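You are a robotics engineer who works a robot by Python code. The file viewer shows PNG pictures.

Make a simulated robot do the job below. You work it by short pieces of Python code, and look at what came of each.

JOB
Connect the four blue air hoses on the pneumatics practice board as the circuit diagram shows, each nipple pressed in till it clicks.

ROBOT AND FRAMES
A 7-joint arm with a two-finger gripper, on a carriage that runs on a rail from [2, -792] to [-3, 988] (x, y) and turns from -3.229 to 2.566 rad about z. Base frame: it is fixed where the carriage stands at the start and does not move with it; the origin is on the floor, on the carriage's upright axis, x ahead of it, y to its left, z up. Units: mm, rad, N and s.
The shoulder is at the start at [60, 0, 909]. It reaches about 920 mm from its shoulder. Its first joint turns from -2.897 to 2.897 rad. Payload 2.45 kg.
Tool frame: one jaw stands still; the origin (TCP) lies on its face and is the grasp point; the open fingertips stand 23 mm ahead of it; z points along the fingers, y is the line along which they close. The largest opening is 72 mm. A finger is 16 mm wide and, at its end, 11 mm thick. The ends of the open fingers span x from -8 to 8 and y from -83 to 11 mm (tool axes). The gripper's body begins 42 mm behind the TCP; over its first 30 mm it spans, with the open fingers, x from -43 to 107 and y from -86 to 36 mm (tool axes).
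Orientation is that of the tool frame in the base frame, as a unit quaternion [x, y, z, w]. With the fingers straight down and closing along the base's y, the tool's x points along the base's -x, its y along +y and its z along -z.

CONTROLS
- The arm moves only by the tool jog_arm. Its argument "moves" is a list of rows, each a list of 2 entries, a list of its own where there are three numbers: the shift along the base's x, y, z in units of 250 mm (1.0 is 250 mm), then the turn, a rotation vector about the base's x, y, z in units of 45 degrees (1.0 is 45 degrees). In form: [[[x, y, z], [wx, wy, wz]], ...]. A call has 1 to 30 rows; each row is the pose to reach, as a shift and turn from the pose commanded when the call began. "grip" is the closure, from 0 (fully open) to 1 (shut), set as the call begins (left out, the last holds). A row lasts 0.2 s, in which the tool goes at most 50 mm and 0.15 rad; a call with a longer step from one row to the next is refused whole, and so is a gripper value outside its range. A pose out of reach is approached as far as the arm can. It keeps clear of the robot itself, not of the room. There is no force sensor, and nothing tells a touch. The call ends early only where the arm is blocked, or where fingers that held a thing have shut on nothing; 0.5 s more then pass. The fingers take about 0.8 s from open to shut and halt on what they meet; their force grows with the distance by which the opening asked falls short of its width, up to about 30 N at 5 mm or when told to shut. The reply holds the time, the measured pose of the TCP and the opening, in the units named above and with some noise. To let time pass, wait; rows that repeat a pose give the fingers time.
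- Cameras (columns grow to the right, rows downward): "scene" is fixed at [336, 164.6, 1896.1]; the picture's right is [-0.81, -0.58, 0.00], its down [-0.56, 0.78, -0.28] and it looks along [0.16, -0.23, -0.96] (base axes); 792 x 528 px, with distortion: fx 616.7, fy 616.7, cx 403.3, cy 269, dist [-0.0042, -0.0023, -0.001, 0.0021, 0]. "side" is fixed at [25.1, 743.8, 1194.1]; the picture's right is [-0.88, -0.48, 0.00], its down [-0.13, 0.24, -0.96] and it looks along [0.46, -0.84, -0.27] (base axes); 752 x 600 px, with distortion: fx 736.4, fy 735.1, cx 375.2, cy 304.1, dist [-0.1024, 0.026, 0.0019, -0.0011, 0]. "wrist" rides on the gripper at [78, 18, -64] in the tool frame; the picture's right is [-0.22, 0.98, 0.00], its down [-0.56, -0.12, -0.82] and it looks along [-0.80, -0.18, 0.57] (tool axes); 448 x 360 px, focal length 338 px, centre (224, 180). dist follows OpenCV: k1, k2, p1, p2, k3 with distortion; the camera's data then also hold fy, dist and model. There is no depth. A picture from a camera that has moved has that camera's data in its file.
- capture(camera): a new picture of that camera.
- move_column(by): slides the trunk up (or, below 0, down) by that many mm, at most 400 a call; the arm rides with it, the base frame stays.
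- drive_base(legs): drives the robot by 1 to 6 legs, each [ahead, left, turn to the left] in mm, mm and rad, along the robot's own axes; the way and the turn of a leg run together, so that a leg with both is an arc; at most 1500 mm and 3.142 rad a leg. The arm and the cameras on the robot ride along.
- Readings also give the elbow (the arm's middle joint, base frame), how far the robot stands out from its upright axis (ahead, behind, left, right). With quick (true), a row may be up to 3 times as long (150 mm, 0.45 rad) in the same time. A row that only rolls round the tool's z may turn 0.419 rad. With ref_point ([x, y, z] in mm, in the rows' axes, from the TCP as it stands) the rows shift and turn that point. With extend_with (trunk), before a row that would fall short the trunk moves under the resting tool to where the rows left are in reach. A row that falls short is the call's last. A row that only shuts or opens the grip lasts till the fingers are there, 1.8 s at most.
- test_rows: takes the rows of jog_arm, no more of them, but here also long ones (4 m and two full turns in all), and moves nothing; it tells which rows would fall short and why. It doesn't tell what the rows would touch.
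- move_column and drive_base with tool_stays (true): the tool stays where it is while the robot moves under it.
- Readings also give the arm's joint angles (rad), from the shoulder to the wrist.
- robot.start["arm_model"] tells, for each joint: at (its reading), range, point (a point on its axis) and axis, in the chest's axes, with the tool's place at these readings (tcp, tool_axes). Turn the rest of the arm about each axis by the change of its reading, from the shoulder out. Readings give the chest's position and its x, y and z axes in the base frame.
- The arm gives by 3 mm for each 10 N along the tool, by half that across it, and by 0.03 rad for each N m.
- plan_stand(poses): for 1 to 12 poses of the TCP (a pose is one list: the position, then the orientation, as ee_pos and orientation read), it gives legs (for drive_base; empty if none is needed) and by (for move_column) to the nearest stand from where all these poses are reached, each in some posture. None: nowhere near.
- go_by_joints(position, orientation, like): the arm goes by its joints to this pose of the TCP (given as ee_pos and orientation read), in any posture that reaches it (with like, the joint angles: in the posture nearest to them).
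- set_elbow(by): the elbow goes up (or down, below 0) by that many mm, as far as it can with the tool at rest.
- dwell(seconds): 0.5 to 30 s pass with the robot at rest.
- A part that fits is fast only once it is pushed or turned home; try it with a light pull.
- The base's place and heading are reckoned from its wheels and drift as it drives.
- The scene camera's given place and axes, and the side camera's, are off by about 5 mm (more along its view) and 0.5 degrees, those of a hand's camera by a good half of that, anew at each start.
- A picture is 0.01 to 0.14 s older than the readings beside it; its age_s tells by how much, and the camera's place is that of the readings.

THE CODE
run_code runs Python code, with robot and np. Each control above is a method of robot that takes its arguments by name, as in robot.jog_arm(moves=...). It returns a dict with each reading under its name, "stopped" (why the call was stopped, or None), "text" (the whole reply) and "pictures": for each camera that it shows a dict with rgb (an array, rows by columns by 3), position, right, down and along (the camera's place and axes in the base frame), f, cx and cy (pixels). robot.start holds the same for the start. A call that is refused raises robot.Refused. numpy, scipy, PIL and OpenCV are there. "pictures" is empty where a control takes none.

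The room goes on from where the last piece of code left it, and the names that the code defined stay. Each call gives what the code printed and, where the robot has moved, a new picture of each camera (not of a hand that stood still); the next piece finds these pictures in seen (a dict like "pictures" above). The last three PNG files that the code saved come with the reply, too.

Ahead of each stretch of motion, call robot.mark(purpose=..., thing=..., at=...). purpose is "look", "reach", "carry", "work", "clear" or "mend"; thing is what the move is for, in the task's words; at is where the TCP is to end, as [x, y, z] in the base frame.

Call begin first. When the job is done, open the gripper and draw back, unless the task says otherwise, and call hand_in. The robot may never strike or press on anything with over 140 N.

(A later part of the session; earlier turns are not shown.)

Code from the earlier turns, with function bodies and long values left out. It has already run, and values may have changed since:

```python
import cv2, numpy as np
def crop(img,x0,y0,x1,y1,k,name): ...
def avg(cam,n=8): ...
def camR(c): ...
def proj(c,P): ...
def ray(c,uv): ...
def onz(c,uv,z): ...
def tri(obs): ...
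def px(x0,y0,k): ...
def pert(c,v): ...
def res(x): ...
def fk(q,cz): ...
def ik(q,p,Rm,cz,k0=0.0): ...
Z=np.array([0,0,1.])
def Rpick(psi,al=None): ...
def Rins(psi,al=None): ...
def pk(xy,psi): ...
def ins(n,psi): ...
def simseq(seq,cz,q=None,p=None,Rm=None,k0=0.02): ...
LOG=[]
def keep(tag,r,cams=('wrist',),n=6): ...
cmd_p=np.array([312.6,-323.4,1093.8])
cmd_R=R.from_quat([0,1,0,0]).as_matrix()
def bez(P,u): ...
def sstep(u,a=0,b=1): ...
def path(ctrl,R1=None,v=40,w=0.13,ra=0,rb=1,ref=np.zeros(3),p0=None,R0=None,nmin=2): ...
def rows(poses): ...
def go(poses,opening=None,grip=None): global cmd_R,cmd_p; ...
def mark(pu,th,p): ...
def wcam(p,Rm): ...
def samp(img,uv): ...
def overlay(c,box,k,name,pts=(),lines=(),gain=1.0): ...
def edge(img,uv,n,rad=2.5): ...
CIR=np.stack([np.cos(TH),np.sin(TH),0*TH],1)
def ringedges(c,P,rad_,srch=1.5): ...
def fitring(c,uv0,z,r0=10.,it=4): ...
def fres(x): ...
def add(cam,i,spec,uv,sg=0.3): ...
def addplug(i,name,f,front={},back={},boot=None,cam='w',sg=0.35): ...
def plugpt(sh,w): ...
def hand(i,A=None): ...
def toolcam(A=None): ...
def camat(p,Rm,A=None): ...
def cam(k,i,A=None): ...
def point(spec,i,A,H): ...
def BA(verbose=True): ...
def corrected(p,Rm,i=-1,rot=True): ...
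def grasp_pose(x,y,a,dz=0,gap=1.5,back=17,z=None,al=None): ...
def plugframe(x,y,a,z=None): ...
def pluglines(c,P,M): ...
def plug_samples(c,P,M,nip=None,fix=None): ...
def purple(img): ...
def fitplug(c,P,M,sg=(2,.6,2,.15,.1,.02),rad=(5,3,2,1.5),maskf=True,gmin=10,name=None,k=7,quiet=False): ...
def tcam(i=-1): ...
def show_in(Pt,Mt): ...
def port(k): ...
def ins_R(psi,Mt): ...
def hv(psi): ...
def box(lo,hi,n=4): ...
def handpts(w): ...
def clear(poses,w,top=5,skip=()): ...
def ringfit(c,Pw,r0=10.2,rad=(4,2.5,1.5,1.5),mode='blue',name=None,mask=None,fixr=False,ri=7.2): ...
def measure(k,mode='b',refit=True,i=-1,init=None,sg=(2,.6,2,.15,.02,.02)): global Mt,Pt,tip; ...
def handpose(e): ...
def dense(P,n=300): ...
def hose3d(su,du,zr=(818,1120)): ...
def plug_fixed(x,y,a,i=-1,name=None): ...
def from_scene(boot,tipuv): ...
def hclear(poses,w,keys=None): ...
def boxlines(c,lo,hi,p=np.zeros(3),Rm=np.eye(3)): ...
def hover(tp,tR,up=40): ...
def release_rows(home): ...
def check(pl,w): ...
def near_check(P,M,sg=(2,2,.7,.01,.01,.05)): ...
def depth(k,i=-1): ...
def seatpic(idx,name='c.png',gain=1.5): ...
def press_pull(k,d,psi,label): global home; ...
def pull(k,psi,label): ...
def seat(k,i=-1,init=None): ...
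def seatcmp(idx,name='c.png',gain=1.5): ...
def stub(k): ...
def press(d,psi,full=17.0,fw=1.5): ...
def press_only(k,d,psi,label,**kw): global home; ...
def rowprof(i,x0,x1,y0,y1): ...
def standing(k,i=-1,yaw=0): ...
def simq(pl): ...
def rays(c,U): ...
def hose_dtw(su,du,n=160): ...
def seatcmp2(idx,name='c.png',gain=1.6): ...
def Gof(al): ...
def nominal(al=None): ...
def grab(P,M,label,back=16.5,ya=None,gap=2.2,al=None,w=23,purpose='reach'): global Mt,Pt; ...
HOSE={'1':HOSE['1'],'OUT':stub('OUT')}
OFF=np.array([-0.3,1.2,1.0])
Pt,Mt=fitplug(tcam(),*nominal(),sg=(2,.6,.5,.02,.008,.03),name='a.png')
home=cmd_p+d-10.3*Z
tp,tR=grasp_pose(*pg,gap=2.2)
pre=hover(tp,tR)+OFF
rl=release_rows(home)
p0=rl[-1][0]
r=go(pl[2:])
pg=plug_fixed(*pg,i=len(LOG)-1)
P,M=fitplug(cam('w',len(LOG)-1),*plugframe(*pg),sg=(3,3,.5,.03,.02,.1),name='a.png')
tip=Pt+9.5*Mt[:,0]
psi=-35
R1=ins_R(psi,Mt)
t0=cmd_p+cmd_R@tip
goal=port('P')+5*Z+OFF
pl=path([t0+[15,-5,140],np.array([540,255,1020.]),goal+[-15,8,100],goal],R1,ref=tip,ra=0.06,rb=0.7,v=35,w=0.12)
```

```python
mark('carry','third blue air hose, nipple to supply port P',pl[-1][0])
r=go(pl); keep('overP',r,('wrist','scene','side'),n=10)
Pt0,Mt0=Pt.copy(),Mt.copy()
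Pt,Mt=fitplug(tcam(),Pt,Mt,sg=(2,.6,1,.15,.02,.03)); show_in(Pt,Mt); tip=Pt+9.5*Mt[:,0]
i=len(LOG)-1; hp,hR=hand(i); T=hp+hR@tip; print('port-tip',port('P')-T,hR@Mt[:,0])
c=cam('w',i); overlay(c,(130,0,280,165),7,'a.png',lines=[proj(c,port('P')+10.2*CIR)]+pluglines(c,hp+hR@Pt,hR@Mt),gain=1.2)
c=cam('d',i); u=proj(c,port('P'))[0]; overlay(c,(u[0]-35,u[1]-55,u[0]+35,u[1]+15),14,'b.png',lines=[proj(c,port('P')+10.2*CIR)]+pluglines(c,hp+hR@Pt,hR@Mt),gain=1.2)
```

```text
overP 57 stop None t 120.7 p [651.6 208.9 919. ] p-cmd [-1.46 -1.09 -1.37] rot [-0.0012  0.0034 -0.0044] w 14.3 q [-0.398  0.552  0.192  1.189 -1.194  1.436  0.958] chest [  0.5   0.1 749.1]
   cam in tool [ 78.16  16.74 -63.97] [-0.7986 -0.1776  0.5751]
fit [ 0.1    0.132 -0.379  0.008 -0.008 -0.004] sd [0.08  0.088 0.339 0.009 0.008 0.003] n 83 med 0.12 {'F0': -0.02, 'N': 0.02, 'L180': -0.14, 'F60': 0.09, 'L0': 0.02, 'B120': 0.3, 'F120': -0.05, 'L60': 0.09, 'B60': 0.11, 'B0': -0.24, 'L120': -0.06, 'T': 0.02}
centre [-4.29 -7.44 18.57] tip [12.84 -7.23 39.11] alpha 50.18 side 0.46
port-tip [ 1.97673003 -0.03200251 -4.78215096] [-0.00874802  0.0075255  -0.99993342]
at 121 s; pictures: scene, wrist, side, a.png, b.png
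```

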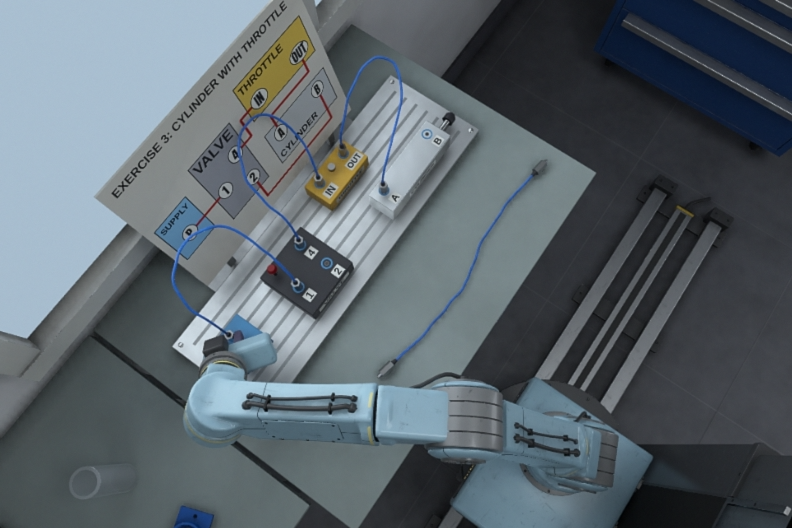

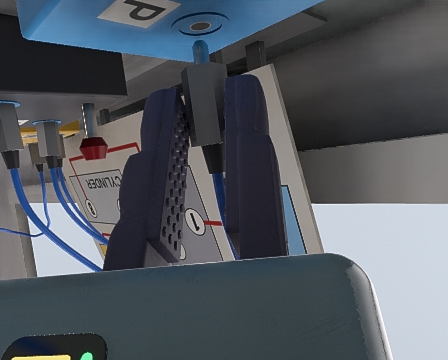

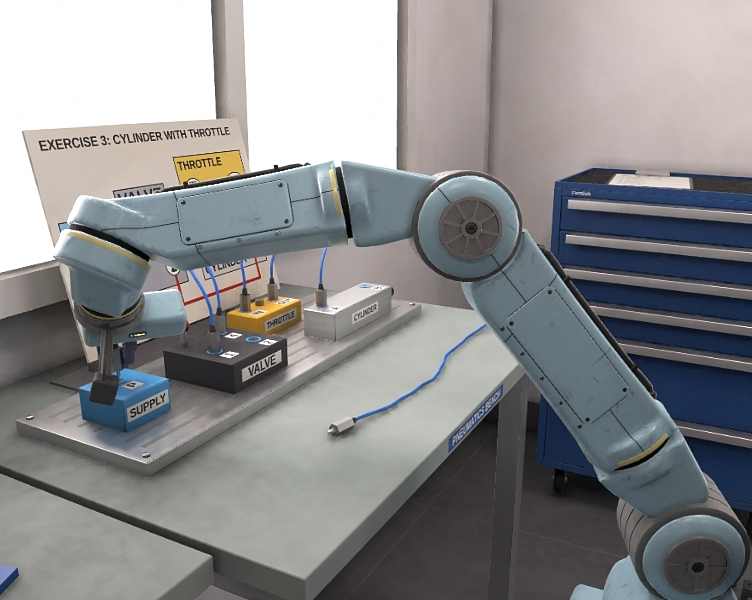

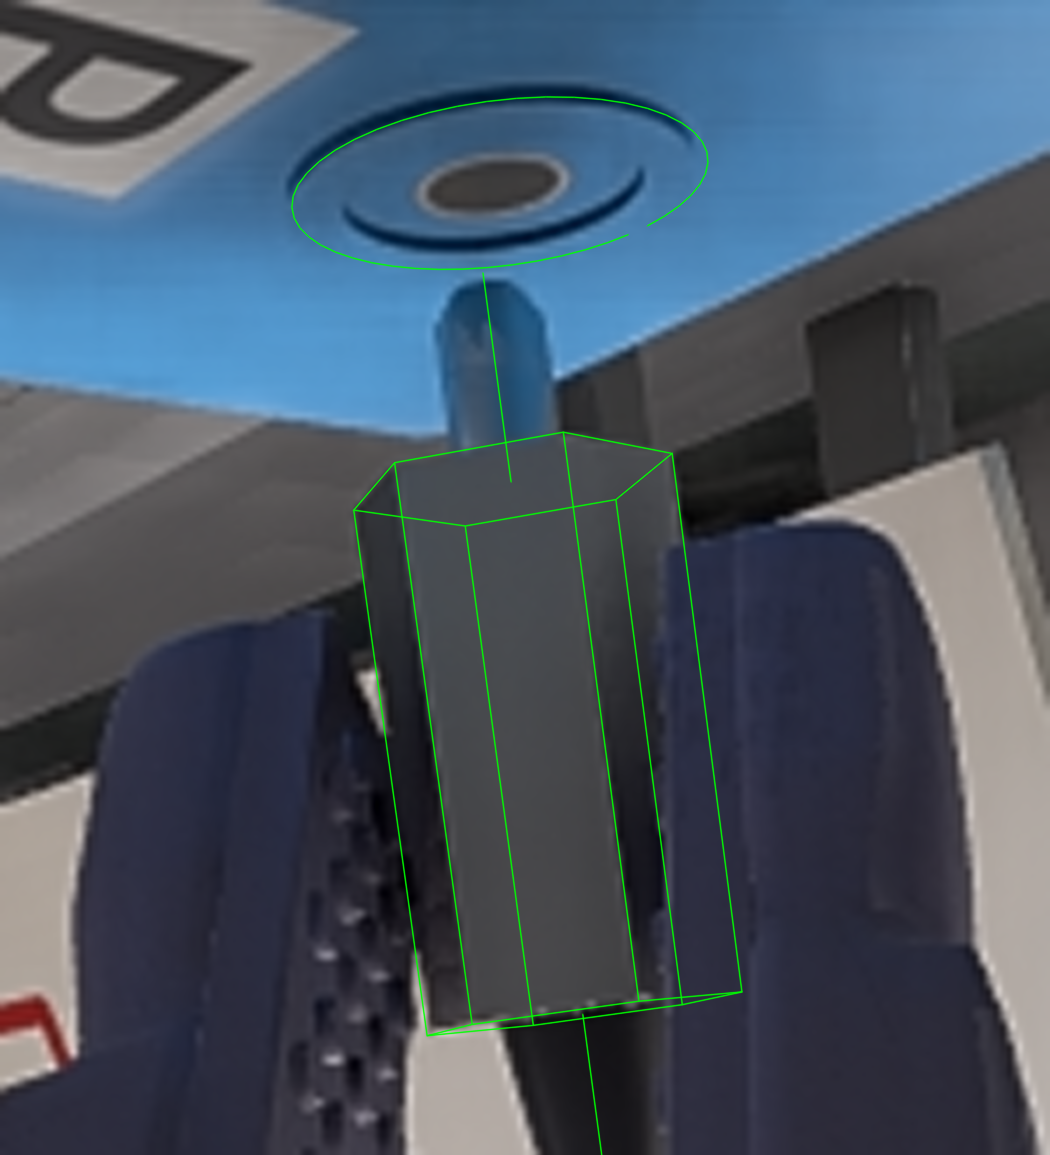

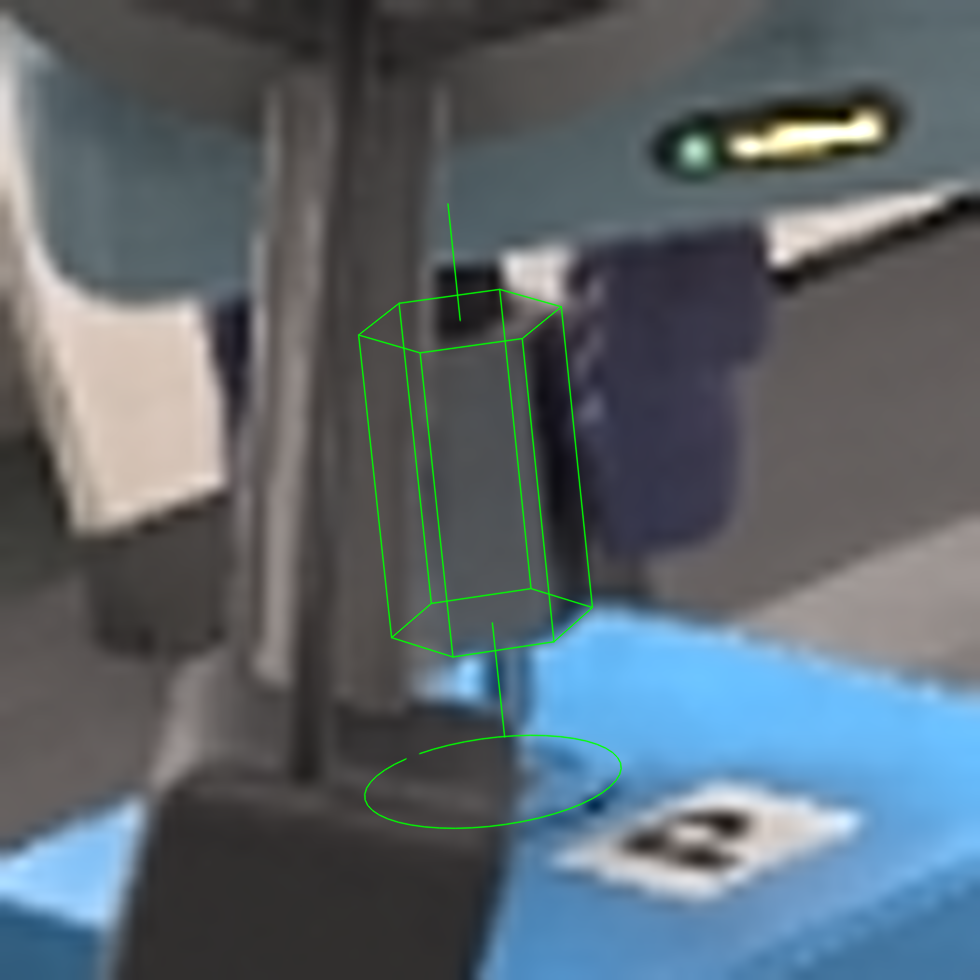

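```python
c=cam('w',57); uv=np.array([200.86,27.5]); print(proj(c,port('P')))
dd=ray(c,uv); dd/=np.linalg.norm(dd); Q=c['position']+dd*np.linalg.norm(port('P')-c['position']); print('by ray',Q-T,'by pose',port('P')-T)
print('by raw pose',port('P')-(LOG[57]['p']+LOG[57]['R']@tip))
# scale of the ring: compare its outer width with the model
overlay(c,(165,5,240,45),14,'a.png',lines=[proj(c,Q+10.2*CIR),proj(c,Q+7.2*CIR)],gain=1.3)
```

```text
[[201.56861884  27.19318385]]
by ray [ 1.81163553 -0.2266302  -4.72014004] by pose [ 1.97673003 -0.03200251 -4.78215096]
by raw pose [ 1.83492898  0.10174703 -4.51839813]
at 121 s; pictures: a.png
```

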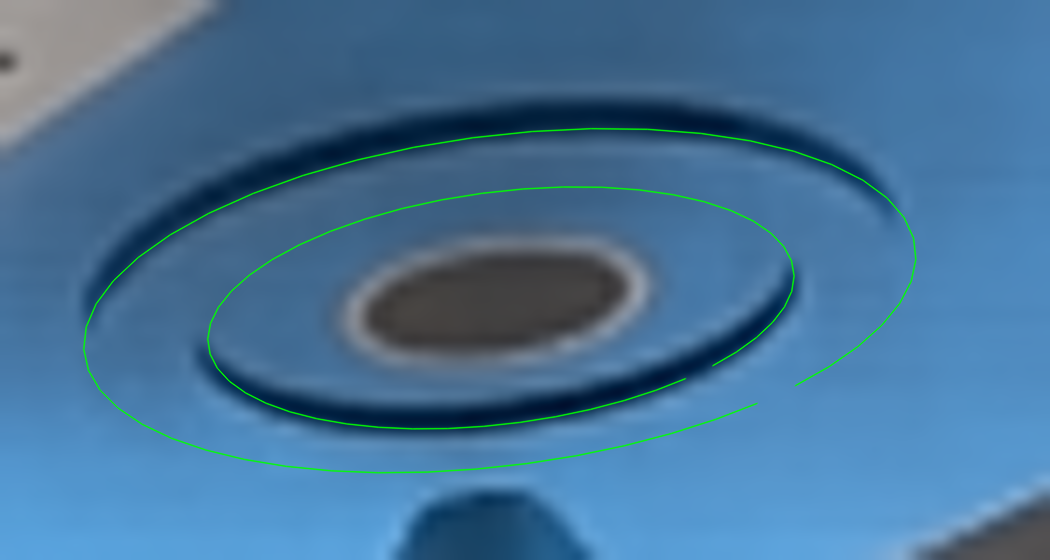

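```python
d=np.array([1.6,-0.1,-4.4])
pl=press(d,psi,full=17.5,fw=1.1); home=cmd_p+d-10.3*Z
mark('work','press the nipple into supply port P till it clicks',pl[-1][0])
r=go(pl); keep('press',r,('wrist',)); print('port-tip',depth('P').round(2)); seat('P'); seatcmp2([52,57,58])
```

```text
press 58 stop None t 122.7 p [653.1 209.5 905.1] p-cmd [-2.46  0.24  6.63] rot [-0.0062 -0.0103 -0.0023] w 14.3 q [-0.398  0.557  0.188  1.234 -1.201  1.382  1.021] chest [ -0.5  -0.4 749.7]
   cam in tool [ 78.04  16.13 -65.42] [-0.7989 -0.1768  0.5749]
port-tip [-0.01 -0.09  9.21]
centre [-1.05 -6.32 15.92] tip [17.39 -6.18 35.3 ] alpha 46.42 side 0.29
   front [-3.76  3.98  0.26] axis [-0.05   0.038 -0.998] cmd-act [ 2.66  0.07 -6.64]
at 123 s; pictures: scene, wrist, side, c.png
```

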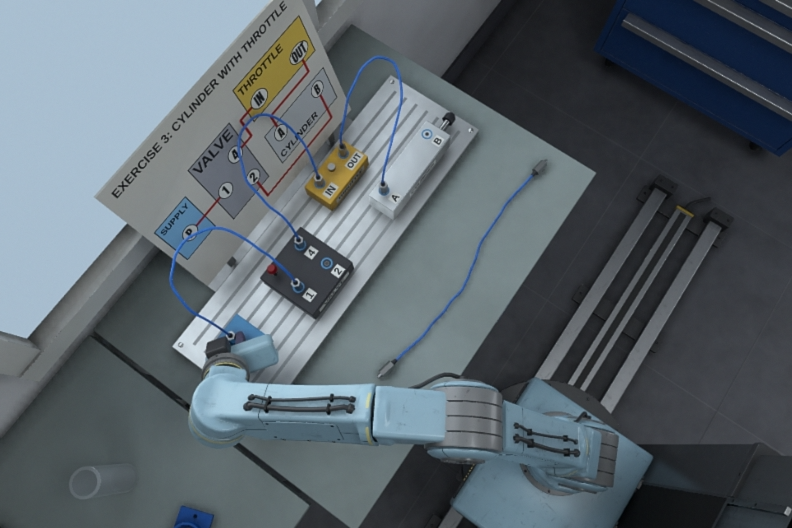

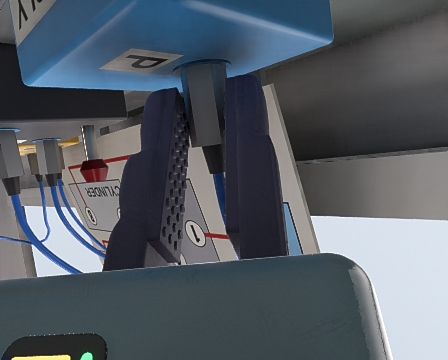

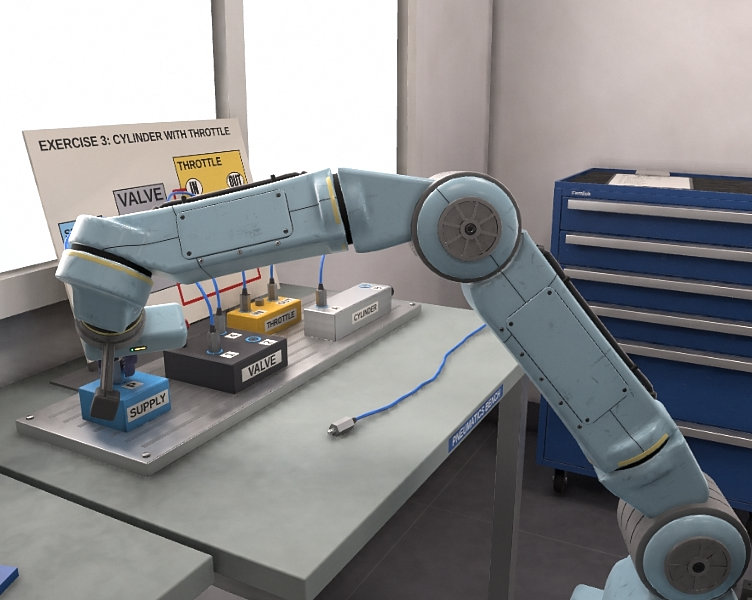

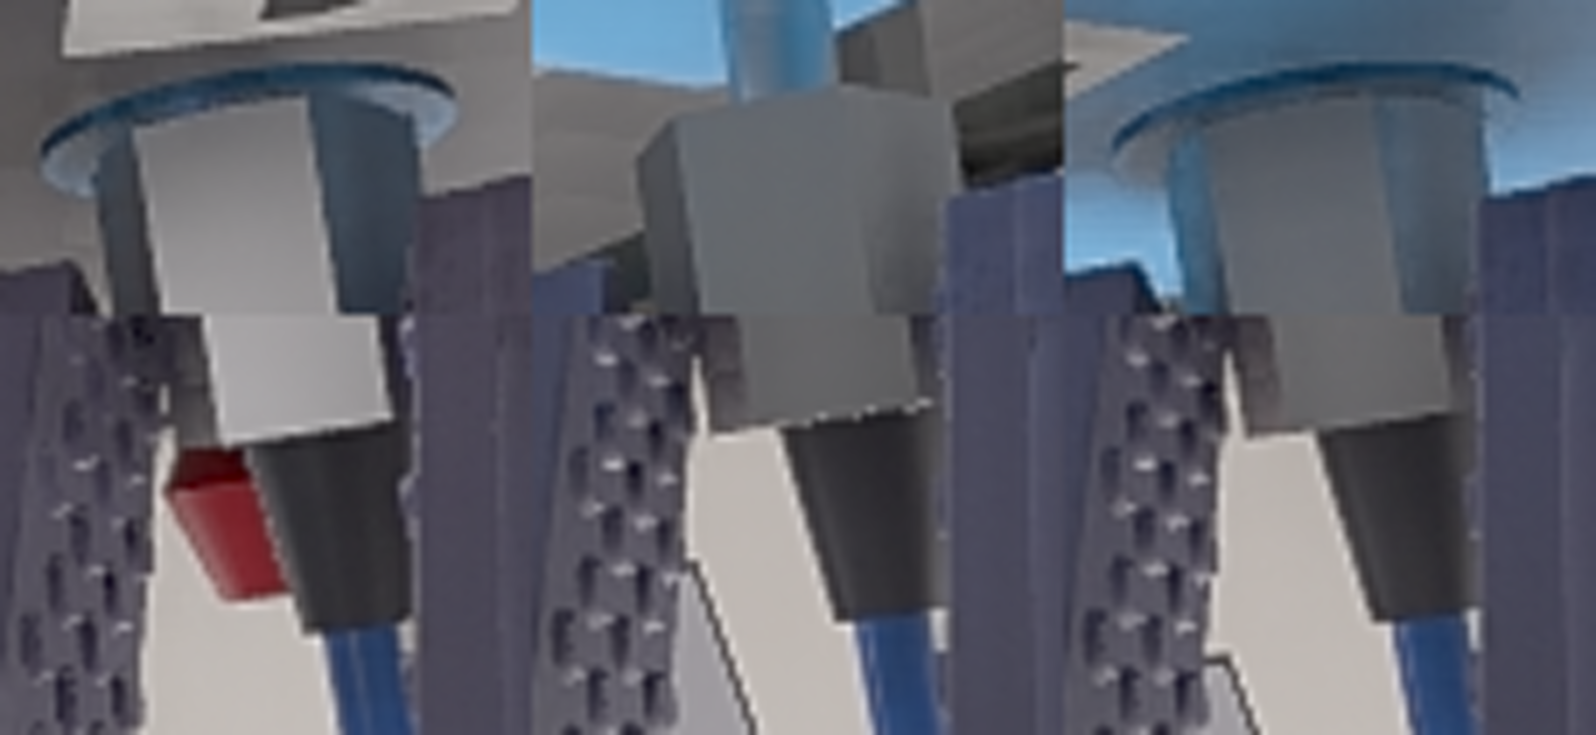

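```python
pull('P',psi,'supply port P'); seatcmp2([53,58,59])
crop(LOG[59]['scene']['rgb']*1.3,150,40,570,420,3,'a.png'); crop(LOG[54]['side']['rgb'],140,170,520,450,4,'b.png')
```

```text
pull 59 stop None t 123.4 p [653.4 209.2 905.3] p-cmd [-0.6  -1.15 -3.07] rot [ 0.0001  0.0076 -0.0043] w 14.3 q [-0.398  0.56   0.188  1.216 -1.189  1.405  0.991] chest [ -1.3  -0.1 749. ]
   cam in tool [ 78.03  16.73 -64.27] [-0.7982 -0.18    0.5748]
port-tip [ 0.54 -0.24  8.82]
at 124 s; pictures: scene, wrist, side, c.png, a.png, b.png
```

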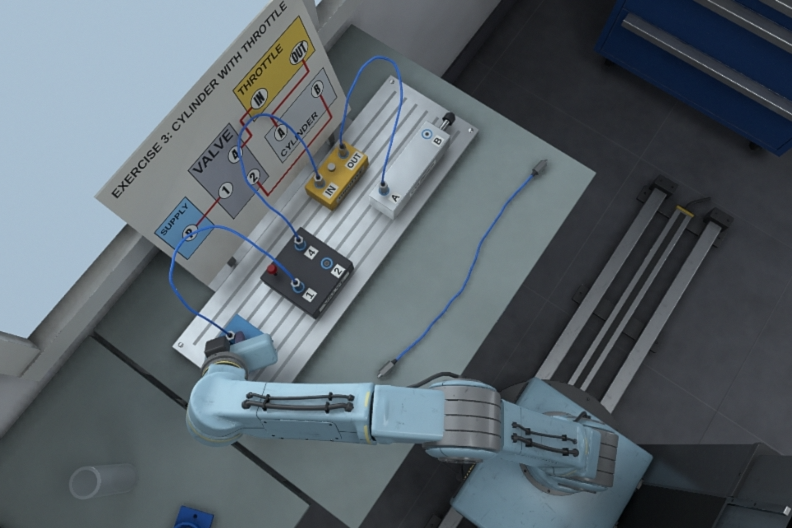

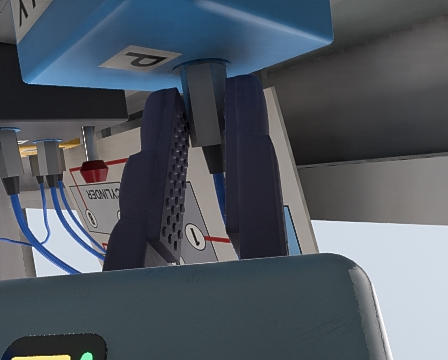

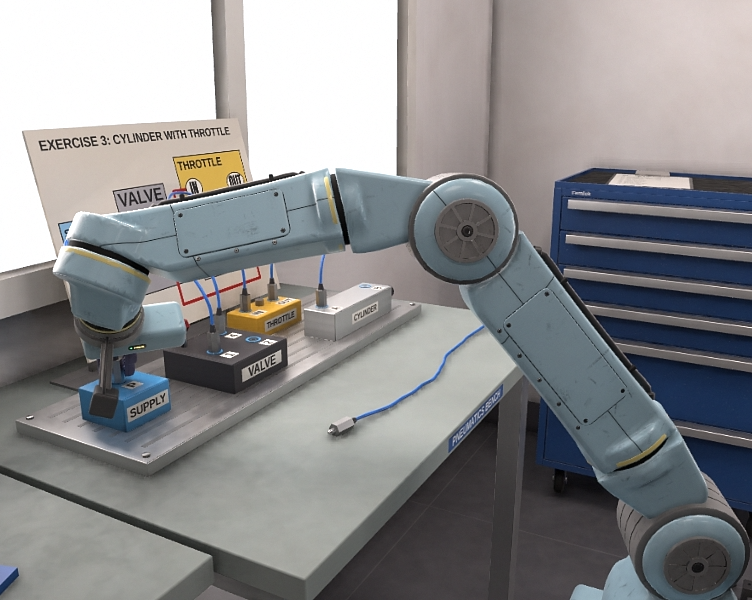

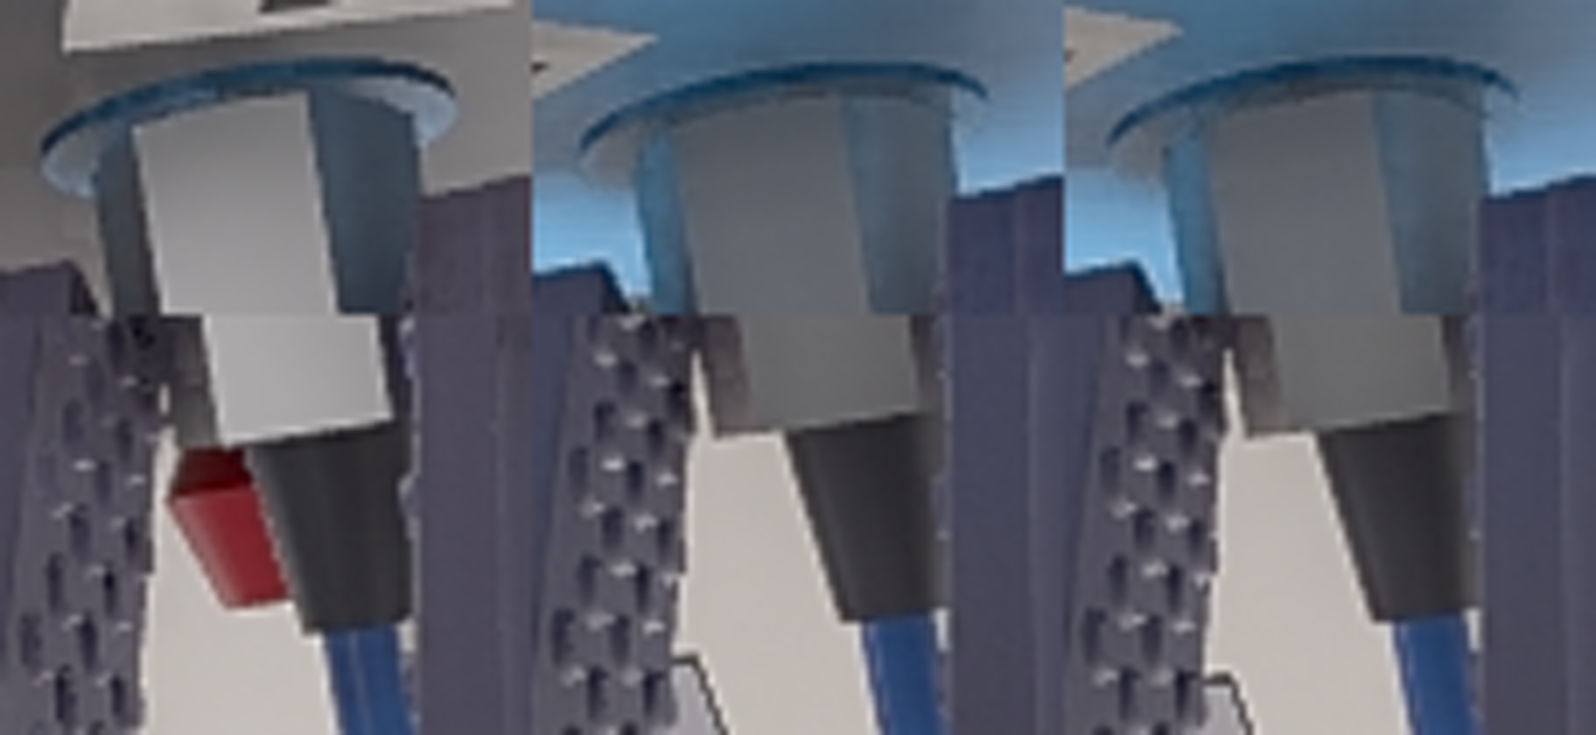

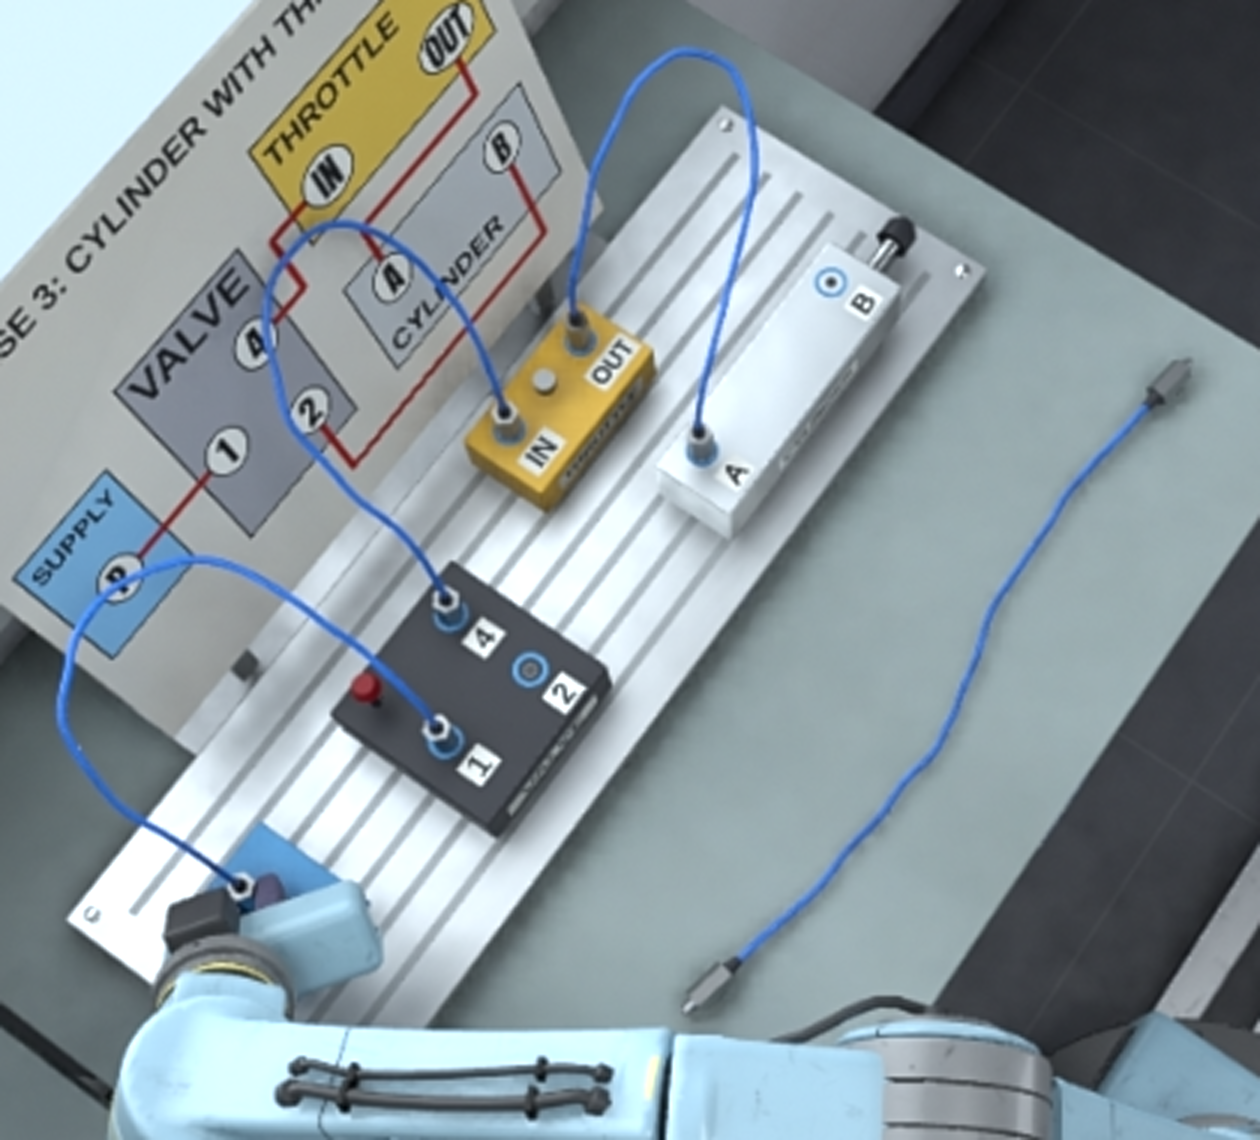

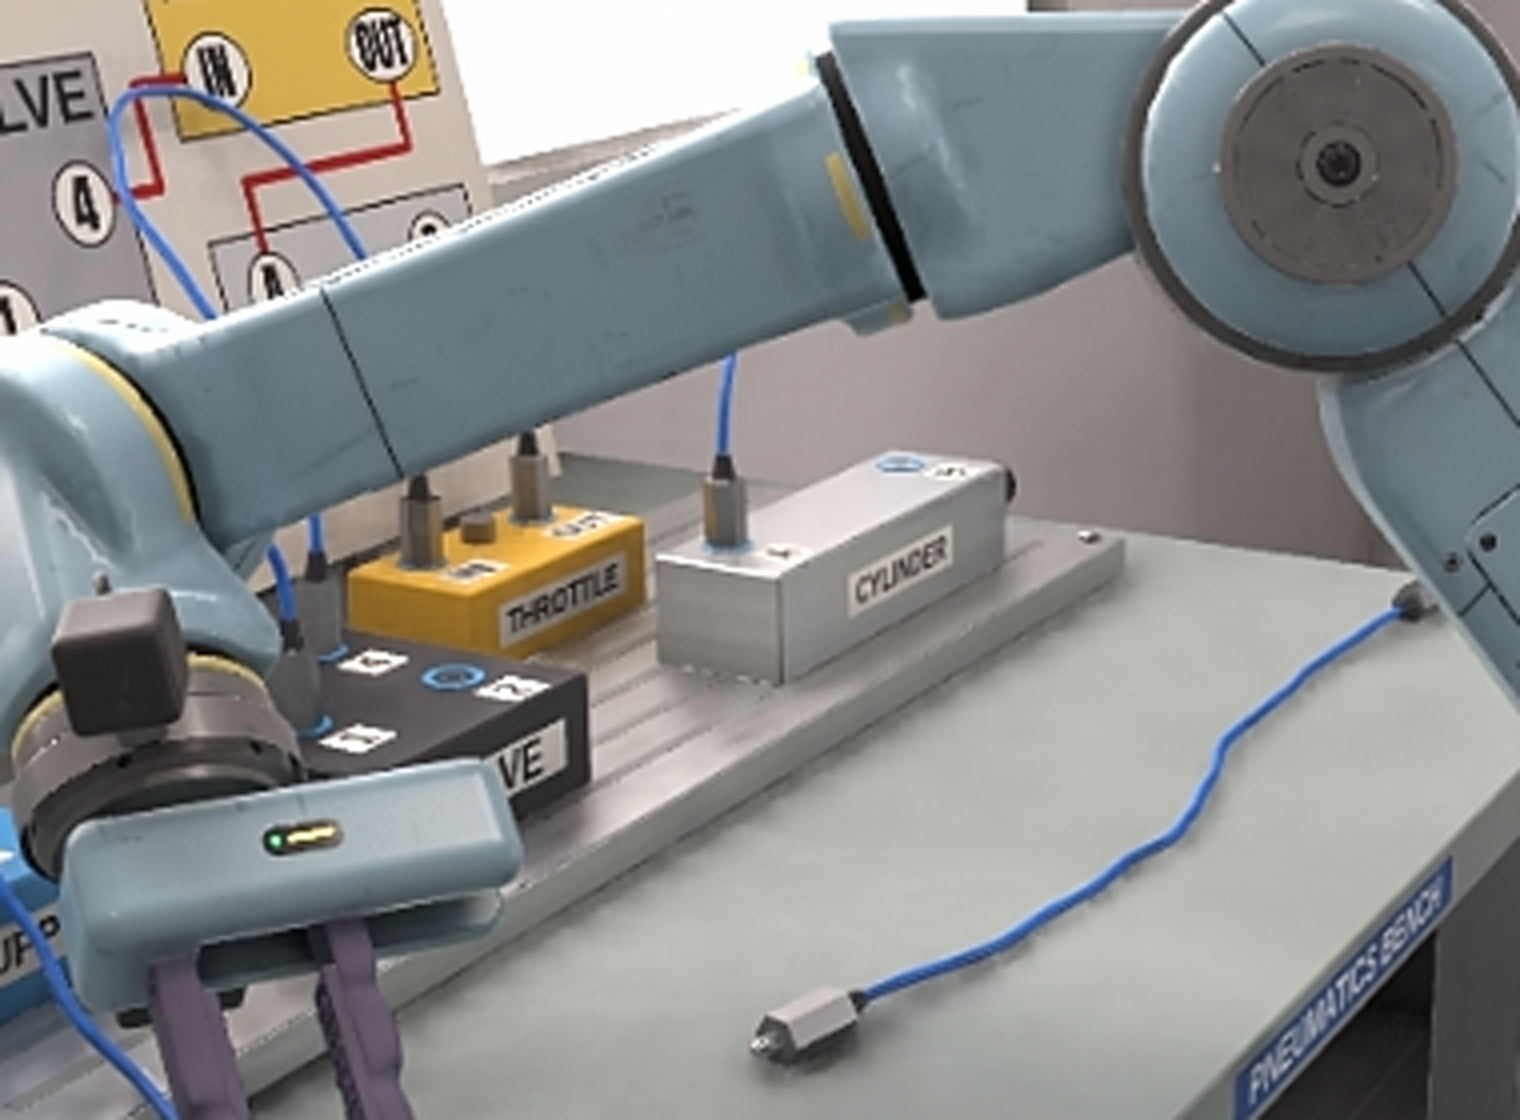

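```python
f=px(150,40,3); g=px(0,0,2)
su=[f(*p) for p in [(574,310),(580,240),(594,170),(620,110),(655,68),(690,52),(720,60),(743,90),(754,140),(752,190),(738,250),(722,310),(708,370),(700,425)]]
du=[g(*p) for p in [(543,556),(545,515),(555,475),(575,440),(595,422),(615,415),(640,422),(660,437),(672,458),(660,475),(648,505),(642,540),(641,568)]]
HOSE['OA']=hose_dtw(su,du)
for k in ['OUT','A']: HOSE.pop(k,None)
HOSE['P1']=np.r_[stub('1'),stub('P')]
pg=from_scene(f(742,958),f(684,1012)); pg=plug_fixed(*pg,i=59,name='a.png'); print(pg,np.degrees(pg[2]))
pgR=from_scene(f(1148,408),f(1190,360)); pgR=plug_fixed(*pgR,i=59); print(pgR,np.degrees(pgR[2]))
Pn,Mn=nominal(); tn=Pn+9.5*Mn[:,0]
for k,pss in [('2',[-15,-30,-40]),('B',[0,15,30,45])]:
    for ps in pss:
        Rm=Rins(ps); p=port(k)-9.5*Z-Rm@tn
        print(k,ps,'wrist centre dist',np.linalg.norm(p-190*Rm[:,2]-[60,0,749]).round()); clear([(p,Rm)],24); hclear([(p,Rm),(p+40*Z,Rm)],24)
tp,tR=grasp_pose(*pg,gap=2.2); pre=hover(tp,tR)+OFF
rl=release_rows(home); p0=rl[-1][0]; pl=path([p0-110*cmd_R[:,2]+[-30,0,-10],pre+[20,70,110],pre],tR,p0=p0,ra=.2,rb=.95,v=40)
check(rl+pl+[(tp,tR)],24); print(simq(rl+pl)[::4].round(2))
```

```text
len 482.0 [[718, -187, 909], [704, -175, 945], [719, -202, 961], [734, -236, 972], [739, -272, 990], [730, -308, 1003], [703, -329, 990], [672, -307, 980], [651, -273, 975], [636, -236, 974], [621, -199, 969], [607, -166, 952], [612, -168, 917]]
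len 45.6 yaw 78.1
fit [ 1.387 -0.241  0.    -0.     0.     0.019] sd [0.163 0.119 0.01  0.001 0.001 0.011] n 96 med 0.15 {'F0': -0.14, 'N': -0.1, 'F180': -0.19, 'L180': -0.25, 'F60': -0.27, 'L0': 0.4, 'B120': -0.02, 'F120': 0.01, 'L60': 0.06, 'B60': 0.04, 'B0': -0.25, 'L120': 0.02, 'T': 0.65, 'F240': -0.12, 'F300': -0.09}
[429.80224992  96.22777235   1.38288956] 79.23373538320614
len 43.6 yaw -95.6
fit [-0.536  0.853 -0.     0.     0.    -0.029] sd [0.17  0.153 0.01  0.001 0.001 0.013] n 88 med 0.15 {'B180': -0.08, 'F0': -0.11, 'N': -0.18, 'L180': -0.13, 'F60': -0.13, 'L0': -0.02, 'B120': 0.03, 'F120': -0.23, 'L60': 0.71, 'B60': 0.04, 'B0': -0.46, 'L120': -0.18, 'B300': 0.05, 'T': 0.24, 'B240': -0.01}
[ 409.79911376 -405.57480552   -1.69826366] -97.30334015603766
2 -15 wrist centre dist 522.0
clearance [(('fix', 'valve'), (6.2, 0)), (('mov', 'valve'), (6.2, 0)), (('fix', 'board'), (46.4, 0)), (('mov', 'board'), (46.4, 0)), (('body', 'valve'), (47.6, 0))]
hose 1 [(48, 'fix'), (48, 'fix')]
hose P1 [(36, 'body'), (36, 'body')]
hose OA [(103, 'body'), (112, 'body')]
2 -30 wrist centre dist 538.0
clearance [(('fix', 'valve'), (6.2, 0)), (('mov', 'valve'), (6.2, 0)), (('cam', 'valve'), (40.0, 0)), (('fix', 'board'), (46.4, 0)), (('mov', 'board'), (46.4, 0))]
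hose 1 [(43, 'fix'), (44, 'fix')]
hose P1 [(27, 'body'), (27, 'body')]
hose OA [(120, 'body'), (128, 'body')]
2 -40 wrist centre dist 553.0
clearance [(('fix', 'valve'), (6.2, 0)), (('mov', 'valve'), (6.2, 0)), (('cam', 'valve'), (29.4, 0)), (('fix', 'board'), (46.4, 0)), (('mov', 'board'), (46.4, 0))]
hose 1 [(40, 'fix'), (41, 'fix')]
hose P1 [(22, 'body'), (22, 'body')]
hose OA [(132, 'body'), (132, 'mov')]
B 0 wrist centre dist 594.0
clearance [(('fix', 'cyl'), (6.3, 0)), (('mov', 'cyl'), (6.3, 0)), (('mov', 'rod'), (17.6, 0)), (('fix', 'rod'), (34.4, 0)), (('fix', 'board'), (50.1, 0))]
hose 1 [(194, 'fix'), (194, 'fix')]
hose P1 [(329, 'wrist'), (329, 'wrist')]
hose OA [(49, 'motor'), (48, 'fix')]
B 15 wrist centre dist 615.0
clearance [(('fix', 'cyl'), (6.3, 0)), (('mov', 'cyl'), (6.3, 0)), (('mov', 'rod'), (17.6, 0)), (('fix', 'rod'), (32.9, 0)), (('body', 'cyl'), (49.9, 0))]
hose 1 [(196, 'fix'), (196, 'fix')]
hose P1 [(341, 'body'), (341, 'body')]
hose OA [(55, 'motor'), (52, 'fix')]
B 30 wrist centre dist 641.0
clearance [(('fix', 'cyl'), (6.3, 0)), (('mov', 'cyl'), (6.3, 0)), (('mov', 'rod'), (17.7, 0)), (('fix', 'rod'), (31.0, 0)), (('body', 'cyl'), (49.4, 0))]
hose 1 [(199, 'fix'), (199, 'fix')]
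hose P1 [(344, 'fix'), (344, 'fix')]
hose OA [(58, 'motor'), (55, 'fix')]
B 45 wrist centre dist 672.0
clearance [(('fix', 'cyl'), (6.3, 0)), (('mov', 'cyl'), (6.3, 0)), (('mov', 'rod'), (18.9, 0)), (('fix', 'rod'), (29.0, 0)), (('body', 'cyl'), (49.8, 0))]
hose 1 [(203, 'fix'), (203, 'fix')]
hose P1 [(346, 'fix'), (346, 'fix')]
hose OA [(54, 'motor'), (53, 'mov')]
23 every row is in reach
clearance [(('fix', 'table'), (1.1, 22)), (('mov', 'table'), (1.1, 22)), (('fix', 'supply'), (7.8, 1)), (('mov', 'supply'), (7.9, 0)), (('motor', 'table'), (19.3, 22))]
hose 1 [(169, 'mov'), (170, 'mov'), (173, 'mov'), (180, 'mov'), (187, 'mov'), (199, 'mov'), (207, 'mov'), (213, 'mov'), (218, 'mov'), (223, 'mov'), (224, 'motor'), (217, 'motor'), (210, 'motor'), (205, 'motor'), (201, 'motor'), (199, 'motor'), (200, 'motor'), (200, 'body'), (198, 'wrist'), (198, 'wrist'), (200, 'wrist'), (202, 'wrist'), (211, 'wrist')]
hose P1 [(7, 'fix'), (8, 'fix'), (10, 'fix'), (10, 'mov'), (18, 'fix'), (40, 'fix'), (60, 'fix'), (75, 'fix'), (88, 'fix'), (100, 'fix'), (112, 'body'), (122, 'body'), (119, 'motor'), (119, 'motor'), (122, 'motor'), (125, 'wrist'), (126, 'wrist'), (131, 'wrist'), (139, 'wrist'), (148, 'cam'), (142, 'cam'), (143, 'cam'), (152, 'cam')]
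hose OA [(312, 'body'), (313, 'body'), (316, 'body'), (323, 'body'), (329, 'body'), (337, 'body'), (337, 'body'), (333, 'body'), (330, 'body'), (326, 'body'), (320, 'motor'), (310, 'motor'), (300, 'motor'), (291, 'motor'), (278, 'motor'), (263, 'motor'), (240, 'wrist'), (217, 'wrist'), (195, 'wrist'), (174, 'wrist'), (158, 'wrist'), (152, 'wrist'), (156, 'wrist')]
[[-0.4   0.56  0.19  1.21 -1.19  1.4   1.  ]
 [-0.44  0.53  0.18  1.2  -1.2   1.47  0.96]
 [-0.35  0.32  0.24  1.34 -0.93  1.54  1.03]
 [-0.13  0.19  0.26  1.49 -0.43  1.46  1.09]
 [ 0.08  0.09  0.2   1.73  0.11  1.39  1.  ]
 [ 0.26  0.08  0.08  2.04  0.53  1.45  0.72]]
at 124 s; pictures: scene, wrist, side, a.png
```

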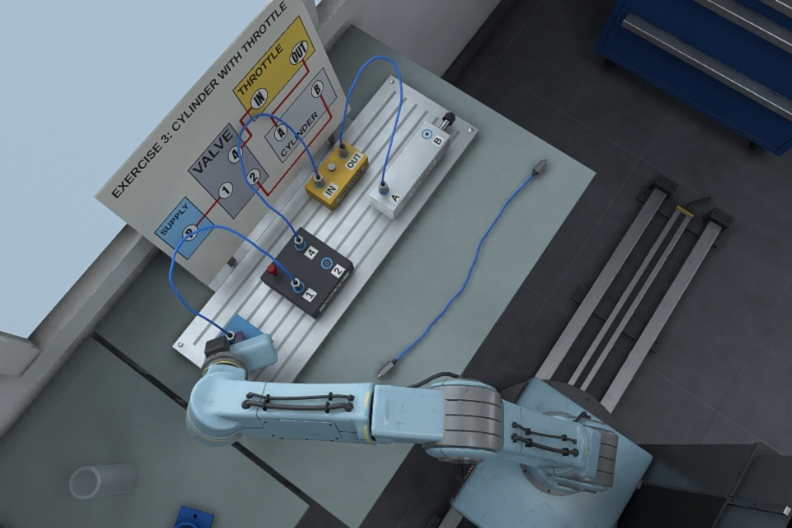

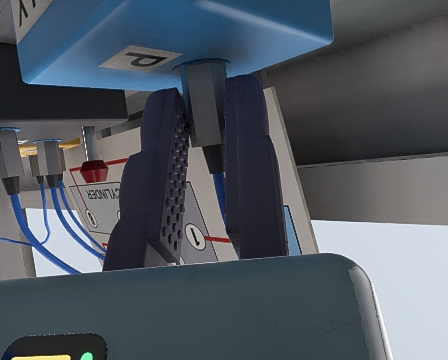

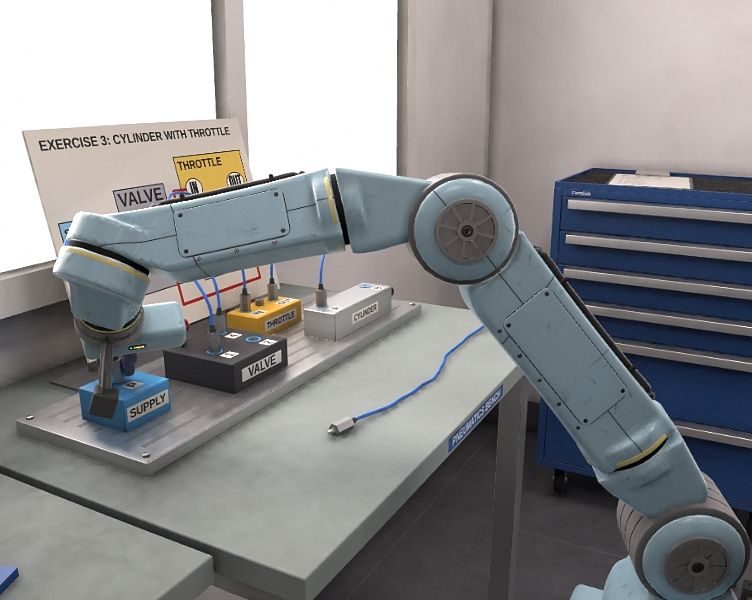

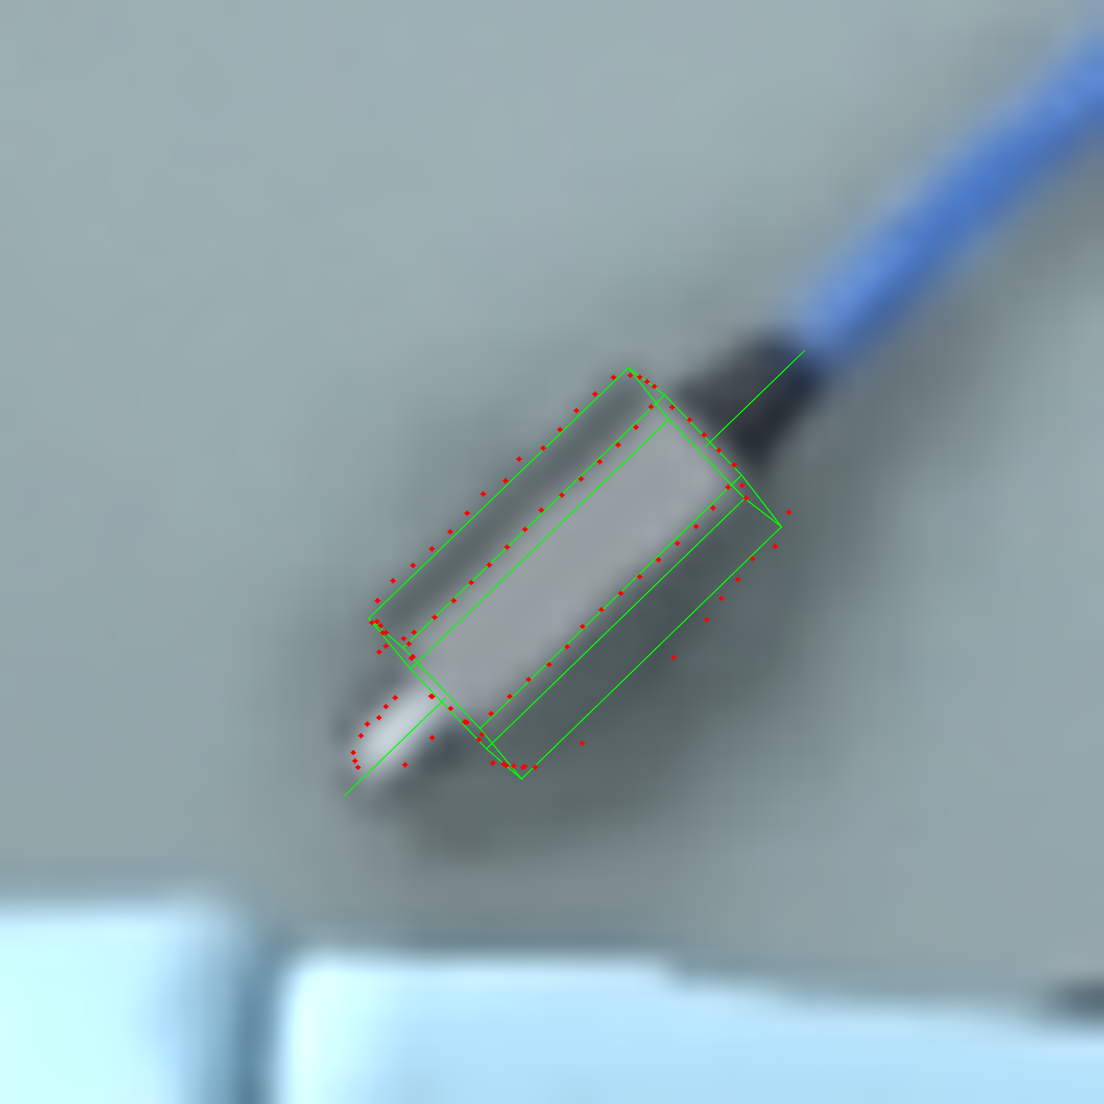

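```python
mark('clear','let go of the nipple in supply port P',pl[1][0]); go(rl+pl[:2],opening=23.5)
mark('reach','fourth blue air hose, its left nipple',pre); r=go(pl[2:]); keep('pre9',r,('wrist','scene','side'))
P,M=fitplug(cam('w',len(LOG)-1),*plugframe(*pg),sg=(3,3,.5,.03,.02,.1),name='a.png'); print(P,np.degrees(np.arctan2(M[1,0],M[0,0])))
```

```text
pre9 60 stop None t 128.9 p [441.9  59.8 882.1] p-cmd [-1.02 -0.06 -0.82] rot [ 0.0049 -0.0017  0.0028] w 23.5 q [0.234 0.093 0.024 2.08  0.545 1.443 0.656] chest [ -1.4  -0.1 749.4]
   cam in tool [ 78.48  17.82 -64.03] [-0.799  -0.1778  0.5745]
fit [-0.197  0.105  0.313 -0.004  0.001 -0.007] sd [0.102 0.12  0.449 0.01  0.01  0.004] n 73 med 0.13 {'F0': 0.14, 'N': 0.07, 'L180': -0.05, 'F60': -0.06, 'L0': 0.02, 'B120': 0.14, 'F120': -0.14, 'L60': 0.03, 'B60': -0.18, 'B0': -0.16, 'L120': -0.03, 'T': 0.06}
[429.77780689  96.0315353  827.40167182] 78.83699887931164
at 129 s; pictures: scene, wrist, side, a.png
```

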